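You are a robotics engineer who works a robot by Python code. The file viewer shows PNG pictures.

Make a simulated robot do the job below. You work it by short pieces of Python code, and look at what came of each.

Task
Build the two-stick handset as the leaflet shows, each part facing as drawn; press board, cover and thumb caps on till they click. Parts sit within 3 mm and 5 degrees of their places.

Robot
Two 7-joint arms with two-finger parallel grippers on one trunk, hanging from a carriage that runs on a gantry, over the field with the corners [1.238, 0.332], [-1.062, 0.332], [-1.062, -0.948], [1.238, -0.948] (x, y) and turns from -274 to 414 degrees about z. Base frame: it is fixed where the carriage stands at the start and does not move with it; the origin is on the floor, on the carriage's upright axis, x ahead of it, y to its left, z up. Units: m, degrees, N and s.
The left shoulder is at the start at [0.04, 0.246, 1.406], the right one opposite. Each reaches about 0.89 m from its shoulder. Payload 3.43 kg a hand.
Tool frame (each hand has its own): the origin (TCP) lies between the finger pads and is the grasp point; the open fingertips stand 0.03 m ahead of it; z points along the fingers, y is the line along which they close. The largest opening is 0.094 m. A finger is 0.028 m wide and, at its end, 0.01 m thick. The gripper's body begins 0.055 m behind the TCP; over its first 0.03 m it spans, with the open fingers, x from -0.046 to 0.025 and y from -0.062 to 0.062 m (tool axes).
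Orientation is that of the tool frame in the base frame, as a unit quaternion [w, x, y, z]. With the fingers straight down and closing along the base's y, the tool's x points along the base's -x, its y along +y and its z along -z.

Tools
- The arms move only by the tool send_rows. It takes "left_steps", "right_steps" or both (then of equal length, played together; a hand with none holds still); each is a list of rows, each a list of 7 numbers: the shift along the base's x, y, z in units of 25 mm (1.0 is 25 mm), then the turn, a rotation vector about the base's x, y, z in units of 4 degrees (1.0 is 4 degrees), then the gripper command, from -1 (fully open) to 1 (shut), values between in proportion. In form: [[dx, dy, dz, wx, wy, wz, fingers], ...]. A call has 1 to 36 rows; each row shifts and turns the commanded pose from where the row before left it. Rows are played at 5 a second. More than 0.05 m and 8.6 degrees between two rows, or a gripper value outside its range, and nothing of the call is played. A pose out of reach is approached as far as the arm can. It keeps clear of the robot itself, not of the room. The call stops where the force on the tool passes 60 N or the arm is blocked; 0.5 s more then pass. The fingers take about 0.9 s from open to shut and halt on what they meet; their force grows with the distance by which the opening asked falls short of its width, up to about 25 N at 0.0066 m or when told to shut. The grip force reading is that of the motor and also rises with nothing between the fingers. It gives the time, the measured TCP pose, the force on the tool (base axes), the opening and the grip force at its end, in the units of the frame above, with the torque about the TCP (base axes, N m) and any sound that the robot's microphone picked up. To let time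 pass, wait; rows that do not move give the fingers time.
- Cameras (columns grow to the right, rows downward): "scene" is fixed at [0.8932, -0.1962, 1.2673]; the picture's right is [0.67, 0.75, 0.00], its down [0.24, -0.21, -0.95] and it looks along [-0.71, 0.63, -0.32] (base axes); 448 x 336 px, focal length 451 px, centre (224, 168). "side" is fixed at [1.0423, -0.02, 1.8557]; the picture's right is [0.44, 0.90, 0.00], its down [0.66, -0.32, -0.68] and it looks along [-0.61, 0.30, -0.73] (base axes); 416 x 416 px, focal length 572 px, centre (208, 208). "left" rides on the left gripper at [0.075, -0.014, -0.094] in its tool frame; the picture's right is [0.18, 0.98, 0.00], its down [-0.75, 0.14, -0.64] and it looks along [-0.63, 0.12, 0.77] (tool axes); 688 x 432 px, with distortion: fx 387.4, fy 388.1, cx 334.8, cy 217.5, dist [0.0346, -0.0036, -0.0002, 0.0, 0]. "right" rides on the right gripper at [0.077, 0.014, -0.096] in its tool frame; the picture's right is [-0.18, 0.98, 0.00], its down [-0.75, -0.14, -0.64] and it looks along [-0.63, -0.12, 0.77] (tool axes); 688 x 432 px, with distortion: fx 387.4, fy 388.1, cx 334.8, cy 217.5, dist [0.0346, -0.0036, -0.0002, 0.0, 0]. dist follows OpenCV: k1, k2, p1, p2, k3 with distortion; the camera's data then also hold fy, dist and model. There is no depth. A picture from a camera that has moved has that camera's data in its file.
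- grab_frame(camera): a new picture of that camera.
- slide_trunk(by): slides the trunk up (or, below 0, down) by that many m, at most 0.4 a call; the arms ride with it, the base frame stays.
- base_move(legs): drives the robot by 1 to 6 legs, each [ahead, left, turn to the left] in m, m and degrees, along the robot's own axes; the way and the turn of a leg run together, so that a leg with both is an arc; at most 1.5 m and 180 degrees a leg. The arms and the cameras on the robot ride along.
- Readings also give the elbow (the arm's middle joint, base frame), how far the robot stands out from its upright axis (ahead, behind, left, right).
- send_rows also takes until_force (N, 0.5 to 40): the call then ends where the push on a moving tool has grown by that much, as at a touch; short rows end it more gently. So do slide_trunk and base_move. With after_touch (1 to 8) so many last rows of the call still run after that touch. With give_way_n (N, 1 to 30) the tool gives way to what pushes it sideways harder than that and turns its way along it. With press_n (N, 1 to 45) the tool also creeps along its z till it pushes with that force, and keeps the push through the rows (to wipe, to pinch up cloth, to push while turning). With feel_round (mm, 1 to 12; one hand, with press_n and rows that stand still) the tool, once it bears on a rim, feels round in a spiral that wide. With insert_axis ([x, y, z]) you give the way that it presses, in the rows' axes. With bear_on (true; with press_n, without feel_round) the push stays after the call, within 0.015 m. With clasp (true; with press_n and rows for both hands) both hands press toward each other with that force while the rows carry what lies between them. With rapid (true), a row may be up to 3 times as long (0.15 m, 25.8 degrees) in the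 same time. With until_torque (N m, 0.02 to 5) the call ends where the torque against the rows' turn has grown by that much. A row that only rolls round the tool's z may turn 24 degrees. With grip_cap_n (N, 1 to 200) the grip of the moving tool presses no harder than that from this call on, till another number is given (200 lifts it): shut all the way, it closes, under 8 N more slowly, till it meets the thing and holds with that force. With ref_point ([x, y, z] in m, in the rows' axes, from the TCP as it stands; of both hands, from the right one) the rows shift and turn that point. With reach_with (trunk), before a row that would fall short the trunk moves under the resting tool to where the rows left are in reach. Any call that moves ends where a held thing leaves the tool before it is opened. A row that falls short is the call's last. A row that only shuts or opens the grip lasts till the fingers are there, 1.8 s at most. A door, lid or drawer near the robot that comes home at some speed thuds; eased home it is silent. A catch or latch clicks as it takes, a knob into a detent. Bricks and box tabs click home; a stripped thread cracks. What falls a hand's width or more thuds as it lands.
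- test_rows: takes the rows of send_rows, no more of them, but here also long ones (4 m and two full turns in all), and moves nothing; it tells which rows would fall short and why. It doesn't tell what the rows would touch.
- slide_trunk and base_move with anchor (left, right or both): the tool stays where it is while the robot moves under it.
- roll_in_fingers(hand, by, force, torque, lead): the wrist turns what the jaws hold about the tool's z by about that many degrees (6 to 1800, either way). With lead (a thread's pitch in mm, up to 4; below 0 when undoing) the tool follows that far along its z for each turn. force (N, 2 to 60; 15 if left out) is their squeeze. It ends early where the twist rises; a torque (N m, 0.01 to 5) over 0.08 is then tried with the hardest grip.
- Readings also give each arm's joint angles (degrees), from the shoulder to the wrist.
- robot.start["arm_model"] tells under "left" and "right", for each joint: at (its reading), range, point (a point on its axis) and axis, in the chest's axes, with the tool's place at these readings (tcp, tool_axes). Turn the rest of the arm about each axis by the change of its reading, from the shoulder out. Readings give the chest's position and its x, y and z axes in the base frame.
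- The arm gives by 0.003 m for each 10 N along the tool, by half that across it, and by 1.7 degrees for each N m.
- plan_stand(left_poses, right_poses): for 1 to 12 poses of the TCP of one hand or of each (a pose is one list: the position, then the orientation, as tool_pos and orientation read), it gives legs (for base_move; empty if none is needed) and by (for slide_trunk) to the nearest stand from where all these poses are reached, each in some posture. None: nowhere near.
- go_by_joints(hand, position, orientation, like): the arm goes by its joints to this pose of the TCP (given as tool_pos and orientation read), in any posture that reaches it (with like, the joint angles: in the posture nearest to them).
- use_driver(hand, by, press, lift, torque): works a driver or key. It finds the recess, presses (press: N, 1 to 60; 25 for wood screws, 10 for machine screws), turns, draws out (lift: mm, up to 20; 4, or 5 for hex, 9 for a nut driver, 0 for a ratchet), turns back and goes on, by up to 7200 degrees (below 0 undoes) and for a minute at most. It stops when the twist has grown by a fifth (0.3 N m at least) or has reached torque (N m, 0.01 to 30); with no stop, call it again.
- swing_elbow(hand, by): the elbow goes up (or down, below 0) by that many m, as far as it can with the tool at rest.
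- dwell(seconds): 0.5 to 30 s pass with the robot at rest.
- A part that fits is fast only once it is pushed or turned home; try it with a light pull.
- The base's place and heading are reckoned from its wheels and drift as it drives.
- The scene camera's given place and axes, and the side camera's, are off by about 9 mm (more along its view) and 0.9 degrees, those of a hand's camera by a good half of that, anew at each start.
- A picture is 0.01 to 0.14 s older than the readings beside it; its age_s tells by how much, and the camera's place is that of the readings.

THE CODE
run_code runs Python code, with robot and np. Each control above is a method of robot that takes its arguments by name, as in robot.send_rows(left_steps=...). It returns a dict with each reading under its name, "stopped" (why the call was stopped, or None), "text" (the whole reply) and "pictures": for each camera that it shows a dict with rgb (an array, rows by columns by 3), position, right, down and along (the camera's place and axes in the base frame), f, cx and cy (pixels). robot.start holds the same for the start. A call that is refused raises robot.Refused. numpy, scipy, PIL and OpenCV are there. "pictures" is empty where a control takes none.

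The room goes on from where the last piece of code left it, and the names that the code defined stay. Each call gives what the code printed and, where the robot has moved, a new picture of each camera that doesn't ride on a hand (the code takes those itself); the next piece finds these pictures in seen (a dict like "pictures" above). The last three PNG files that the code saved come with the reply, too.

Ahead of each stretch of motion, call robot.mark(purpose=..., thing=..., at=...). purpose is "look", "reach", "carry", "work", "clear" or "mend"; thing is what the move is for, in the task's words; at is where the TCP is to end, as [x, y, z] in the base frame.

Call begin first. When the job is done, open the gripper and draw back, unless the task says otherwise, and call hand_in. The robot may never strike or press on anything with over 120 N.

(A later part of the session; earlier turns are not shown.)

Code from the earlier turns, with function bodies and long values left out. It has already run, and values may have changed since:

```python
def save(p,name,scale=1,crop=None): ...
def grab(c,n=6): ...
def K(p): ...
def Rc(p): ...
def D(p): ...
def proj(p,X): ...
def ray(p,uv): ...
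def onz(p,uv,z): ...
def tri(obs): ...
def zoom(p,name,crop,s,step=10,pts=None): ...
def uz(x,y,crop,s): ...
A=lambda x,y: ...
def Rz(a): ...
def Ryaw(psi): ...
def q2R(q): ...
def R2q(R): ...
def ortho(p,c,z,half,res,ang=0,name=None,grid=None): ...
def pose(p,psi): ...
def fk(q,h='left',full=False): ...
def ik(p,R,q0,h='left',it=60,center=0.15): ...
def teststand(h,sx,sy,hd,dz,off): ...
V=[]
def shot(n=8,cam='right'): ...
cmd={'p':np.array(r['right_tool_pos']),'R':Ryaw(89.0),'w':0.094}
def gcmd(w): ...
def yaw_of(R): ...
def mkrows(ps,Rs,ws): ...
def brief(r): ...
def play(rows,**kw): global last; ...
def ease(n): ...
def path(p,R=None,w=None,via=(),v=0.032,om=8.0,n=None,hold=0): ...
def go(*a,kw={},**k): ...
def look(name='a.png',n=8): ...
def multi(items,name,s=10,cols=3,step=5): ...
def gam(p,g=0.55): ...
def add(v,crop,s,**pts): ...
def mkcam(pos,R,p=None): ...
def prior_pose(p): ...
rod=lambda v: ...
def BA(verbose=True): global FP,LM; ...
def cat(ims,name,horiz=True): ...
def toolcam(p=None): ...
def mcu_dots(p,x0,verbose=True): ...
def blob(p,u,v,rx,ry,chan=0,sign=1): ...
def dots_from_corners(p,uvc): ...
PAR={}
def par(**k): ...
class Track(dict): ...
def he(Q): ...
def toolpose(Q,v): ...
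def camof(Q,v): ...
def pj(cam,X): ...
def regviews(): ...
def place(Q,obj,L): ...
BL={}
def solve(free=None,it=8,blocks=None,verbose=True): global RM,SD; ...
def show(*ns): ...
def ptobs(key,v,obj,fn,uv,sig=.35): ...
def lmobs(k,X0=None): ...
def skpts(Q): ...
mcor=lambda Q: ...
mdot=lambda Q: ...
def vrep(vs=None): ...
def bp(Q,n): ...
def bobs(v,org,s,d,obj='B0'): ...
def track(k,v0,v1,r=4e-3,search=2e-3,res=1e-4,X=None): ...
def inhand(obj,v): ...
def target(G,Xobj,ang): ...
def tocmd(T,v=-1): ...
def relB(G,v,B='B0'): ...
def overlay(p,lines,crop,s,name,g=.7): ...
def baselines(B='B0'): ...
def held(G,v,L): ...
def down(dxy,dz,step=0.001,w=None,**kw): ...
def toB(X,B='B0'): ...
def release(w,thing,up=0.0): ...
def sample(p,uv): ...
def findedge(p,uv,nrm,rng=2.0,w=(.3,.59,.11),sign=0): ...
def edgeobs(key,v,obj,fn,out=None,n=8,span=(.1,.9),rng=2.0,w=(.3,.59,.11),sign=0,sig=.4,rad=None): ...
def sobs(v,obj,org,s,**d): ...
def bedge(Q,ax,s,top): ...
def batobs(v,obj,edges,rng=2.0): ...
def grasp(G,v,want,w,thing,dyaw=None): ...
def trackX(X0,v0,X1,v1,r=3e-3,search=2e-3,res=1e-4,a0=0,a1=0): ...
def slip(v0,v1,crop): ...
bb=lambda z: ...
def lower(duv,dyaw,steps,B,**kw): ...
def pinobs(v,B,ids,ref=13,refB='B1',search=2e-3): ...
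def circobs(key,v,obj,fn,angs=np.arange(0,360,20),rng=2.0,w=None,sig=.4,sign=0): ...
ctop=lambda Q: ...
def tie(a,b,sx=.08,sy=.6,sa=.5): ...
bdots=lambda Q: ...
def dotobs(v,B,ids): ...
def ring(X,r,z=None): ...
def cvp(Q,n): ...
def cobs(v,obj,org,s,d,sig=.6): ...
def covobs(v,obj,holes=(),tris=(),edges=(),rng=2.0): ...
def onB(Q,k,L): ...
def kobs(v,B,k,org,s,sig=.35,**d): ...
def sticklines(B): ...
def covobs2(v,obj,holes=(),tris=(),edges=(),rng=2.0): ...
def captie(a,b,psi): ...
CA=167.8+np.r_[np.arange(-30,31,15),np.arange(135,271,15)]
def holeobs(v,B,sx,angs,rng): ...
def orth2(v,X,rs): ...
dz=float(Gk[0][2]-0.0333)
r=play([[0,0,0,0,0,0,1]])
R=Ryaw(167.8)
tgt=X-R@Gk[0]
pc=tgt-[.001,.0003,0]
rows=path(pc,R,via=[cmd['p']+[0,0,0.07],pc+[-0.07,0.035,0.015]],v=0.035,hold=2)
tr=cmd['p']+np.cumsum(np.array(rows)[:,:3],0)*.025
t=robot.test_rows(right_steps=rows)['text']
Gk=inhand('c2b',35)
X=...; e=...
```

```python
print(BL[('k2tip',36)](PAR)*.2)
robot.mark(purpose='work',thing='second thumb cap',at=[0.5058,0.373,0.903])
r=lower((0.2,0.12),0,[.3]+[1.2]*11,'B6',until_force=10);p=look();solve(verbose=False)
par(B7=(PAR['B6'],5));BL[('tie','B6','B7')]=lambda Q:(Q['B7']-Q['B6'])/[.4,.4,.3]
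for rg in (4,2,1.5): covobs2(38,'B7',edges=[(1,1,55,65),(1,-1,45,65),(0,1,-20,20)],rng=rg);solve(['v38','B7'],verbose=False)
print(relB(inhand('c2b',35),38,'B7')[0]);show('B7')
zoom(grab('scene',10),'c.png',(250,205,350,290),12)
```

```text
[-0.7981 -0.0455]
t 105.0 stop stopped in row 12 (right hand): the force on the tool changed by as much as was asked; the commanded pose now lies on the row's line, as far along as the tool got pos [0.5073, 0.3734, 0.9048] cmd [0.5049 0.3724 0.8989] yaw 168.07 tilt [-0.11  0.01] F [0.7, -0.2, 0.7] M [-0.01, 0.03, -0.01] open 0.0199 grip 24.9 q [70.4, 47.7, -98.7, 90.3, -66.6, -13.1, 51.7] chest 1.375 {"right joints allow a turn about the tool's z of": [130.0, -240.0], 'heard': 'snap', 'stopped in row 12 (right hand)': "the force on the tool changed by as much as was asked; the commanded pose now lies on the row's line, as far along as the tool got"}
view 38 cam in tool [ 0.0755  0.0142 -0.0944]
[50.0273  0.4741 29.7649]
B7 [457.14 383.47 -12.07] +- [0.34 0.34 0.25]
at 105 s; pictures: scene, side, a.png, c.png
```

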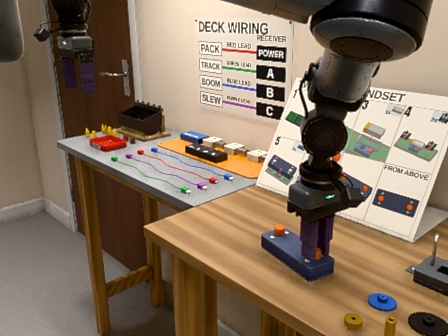

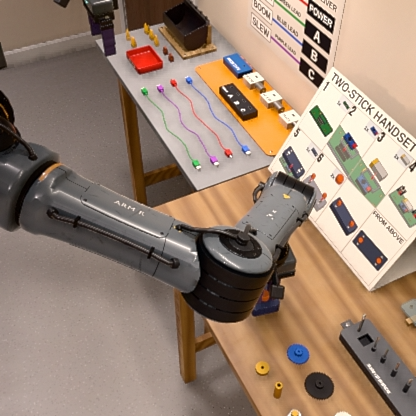

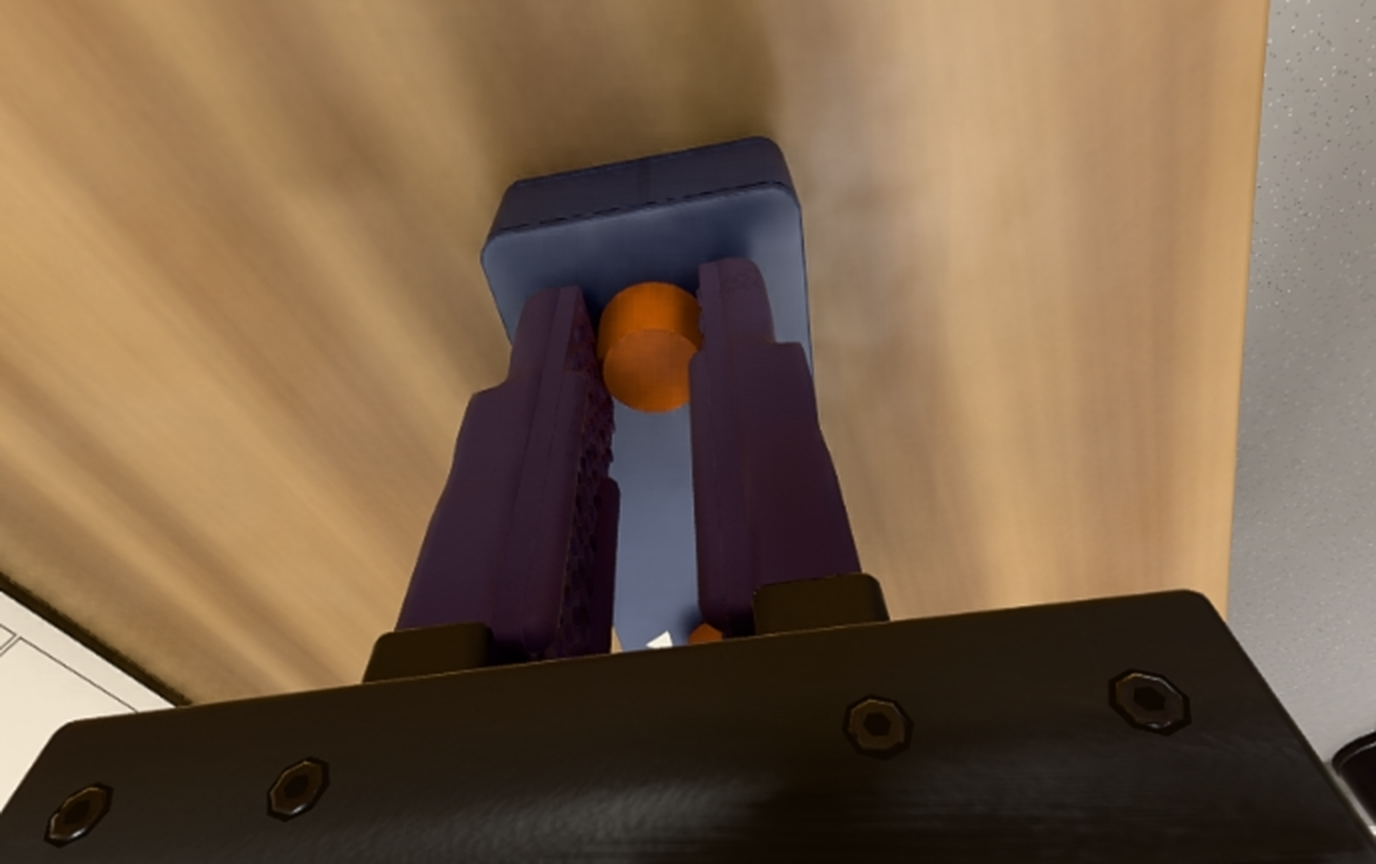

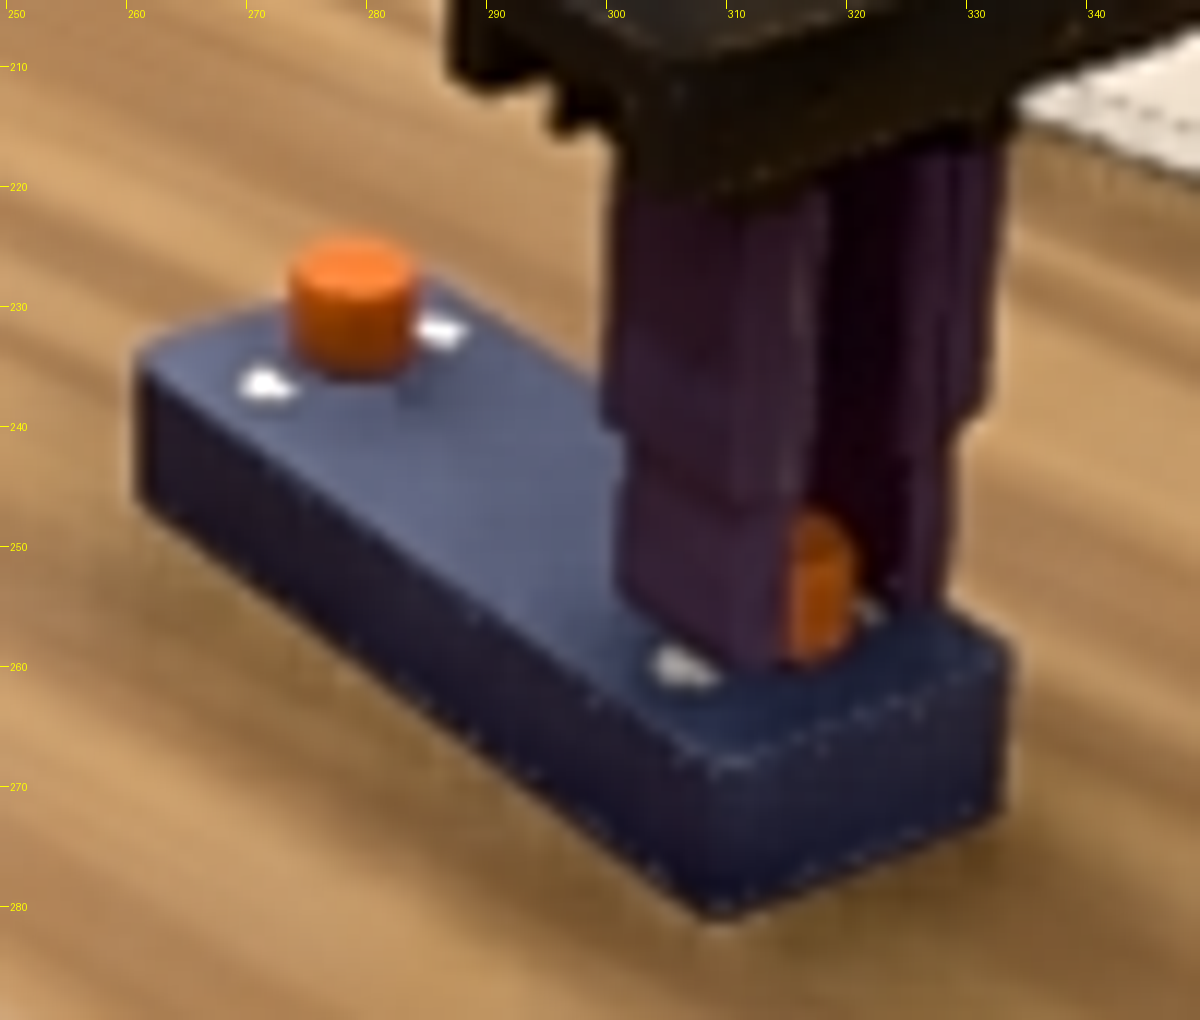

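```python
release(0.030,'second thumb cap')
tgt=cmd['p']+[0.0,-0.015,0.11]
robot.mark(purpose='clear',thing='handset',at=tgt.tolist())
rows=path(tgt,None,0.094,via=[cmd['p']+[0,0,0.06]],v=0.022,hold=1)
t=robot.test_rows(right_steps=rows)['text'];print(t)
if t.startswith('every'):
    play(rows);p=look();solve(verbose=False)
    for rg in (4,2,1.5): covobs2(39,'B7',tris=[(1,1),(1,-1),(-1,1),(-1,-1)],rng=rg);solve(['v39','B7'],verbose=False)
    for sx,z in ((-1,29.5),(1,29.7)):
        n='fc%d'%sx;par(**{n:([sx*50,0],3)})
        for rg in (3,1.5): circobs((n,39),39,'B7',lambda Q,n=n,z=z:(*Q[n],z+Q['cpk'][0],Q['cpk'][1]),rng=rg);solve([n],verbose=False)
        show(n)
    zoom(grab('scene',10),'c.png',(250,205,350,290),12)
```

```text
t 105.8 stop None pos [0.5073, 0.3733, 0.9048] cmd [0.5049 0.3724 0.9048] yaw 168.07 tilt [-0.11  0.01] F [-0.1, 0.2, -0.7] M [-0.02, 0.02, 0.02] open 0.0298 grip 0.0 q [70.4, 47.7, -98.7, 90.2, -66.6, -13.1, 51.6] chest 1.3751 {'right_mean force': [-0.32, -0.03, 0.55], "right joints allow a turn about the tool's z of": [130.0, -240.0]}
every row is in reach
t 107.7 stop None pos [0.5072, 0.3569, 1.0145] cmd [0.5049 0.3574 1.0148] yaw 168.07 tilt [-0.07  0.47] F [-0.2, 0.2, -0.1] M [0.02, -0.04, 0.0] open 0.0933 grip 0.1 q [89.7, 53.7, -106.7, 106.6, -73.5, -5.2, 63.1] chest 1.3736 {"right joints allow a turn about the tool's z of": [110.0, -240.0]}
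view 39 cam in tool [ 0.0773  0.0149 -0.0935]
fc-1 [-50.16  -0.23] +- [0.12 0.13]
fc1 [49.86  0.29] +- [0.08 0.08]
at 108 s; pictures: scene, side, a.png, c.png
```

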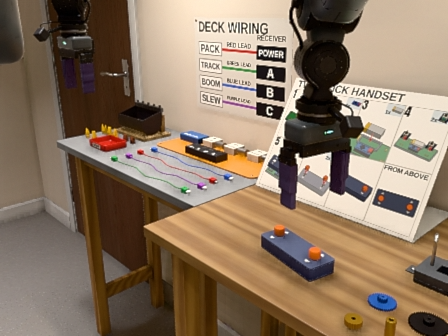

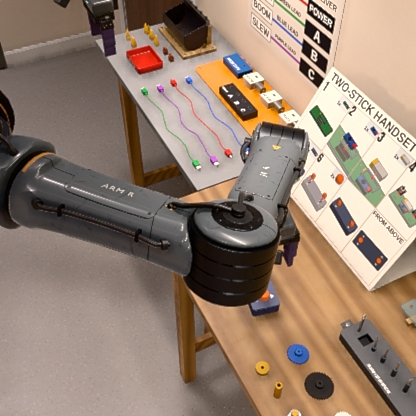

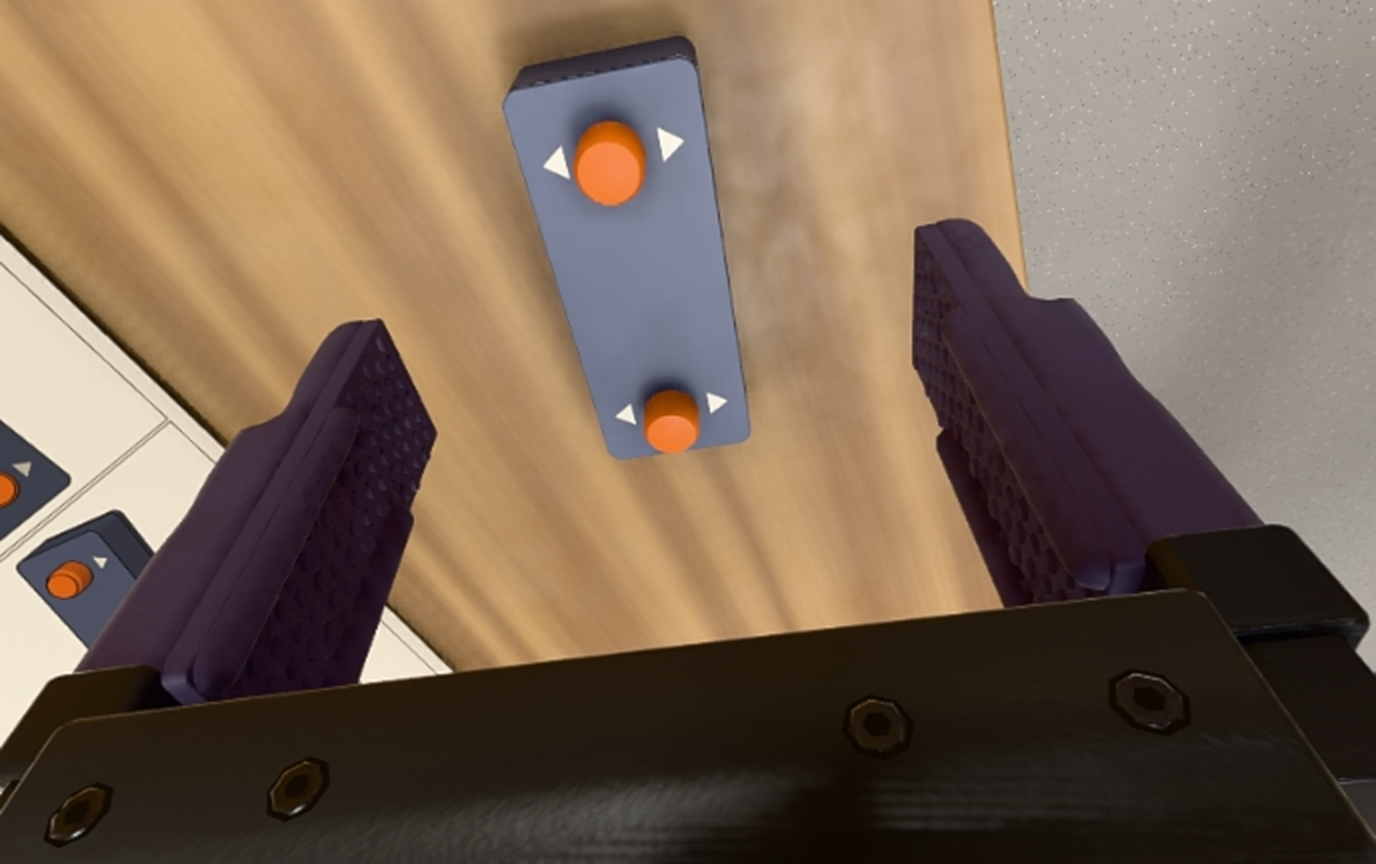

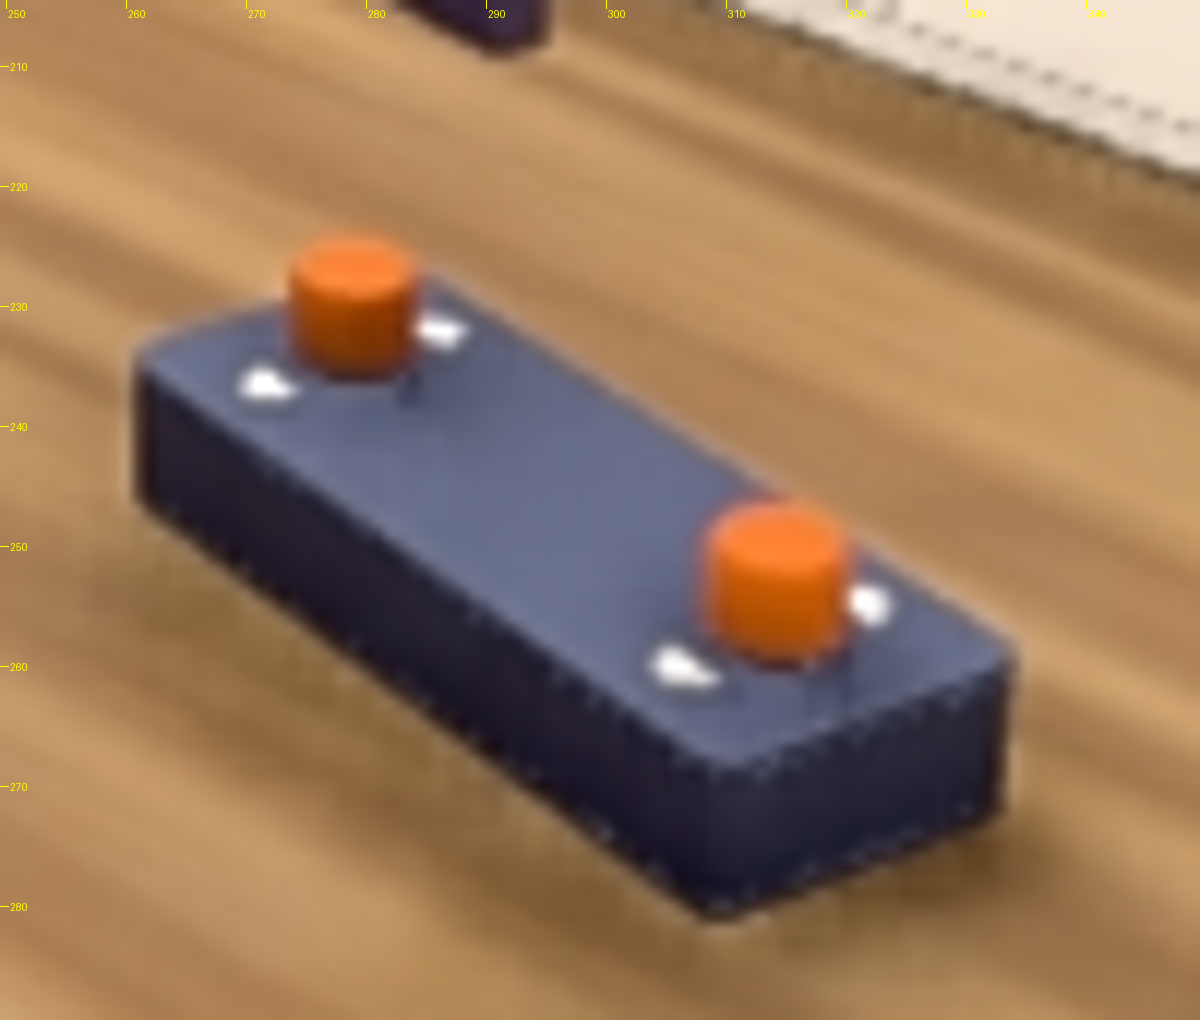

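Request:
hand_in()

```text
Handed in.
```

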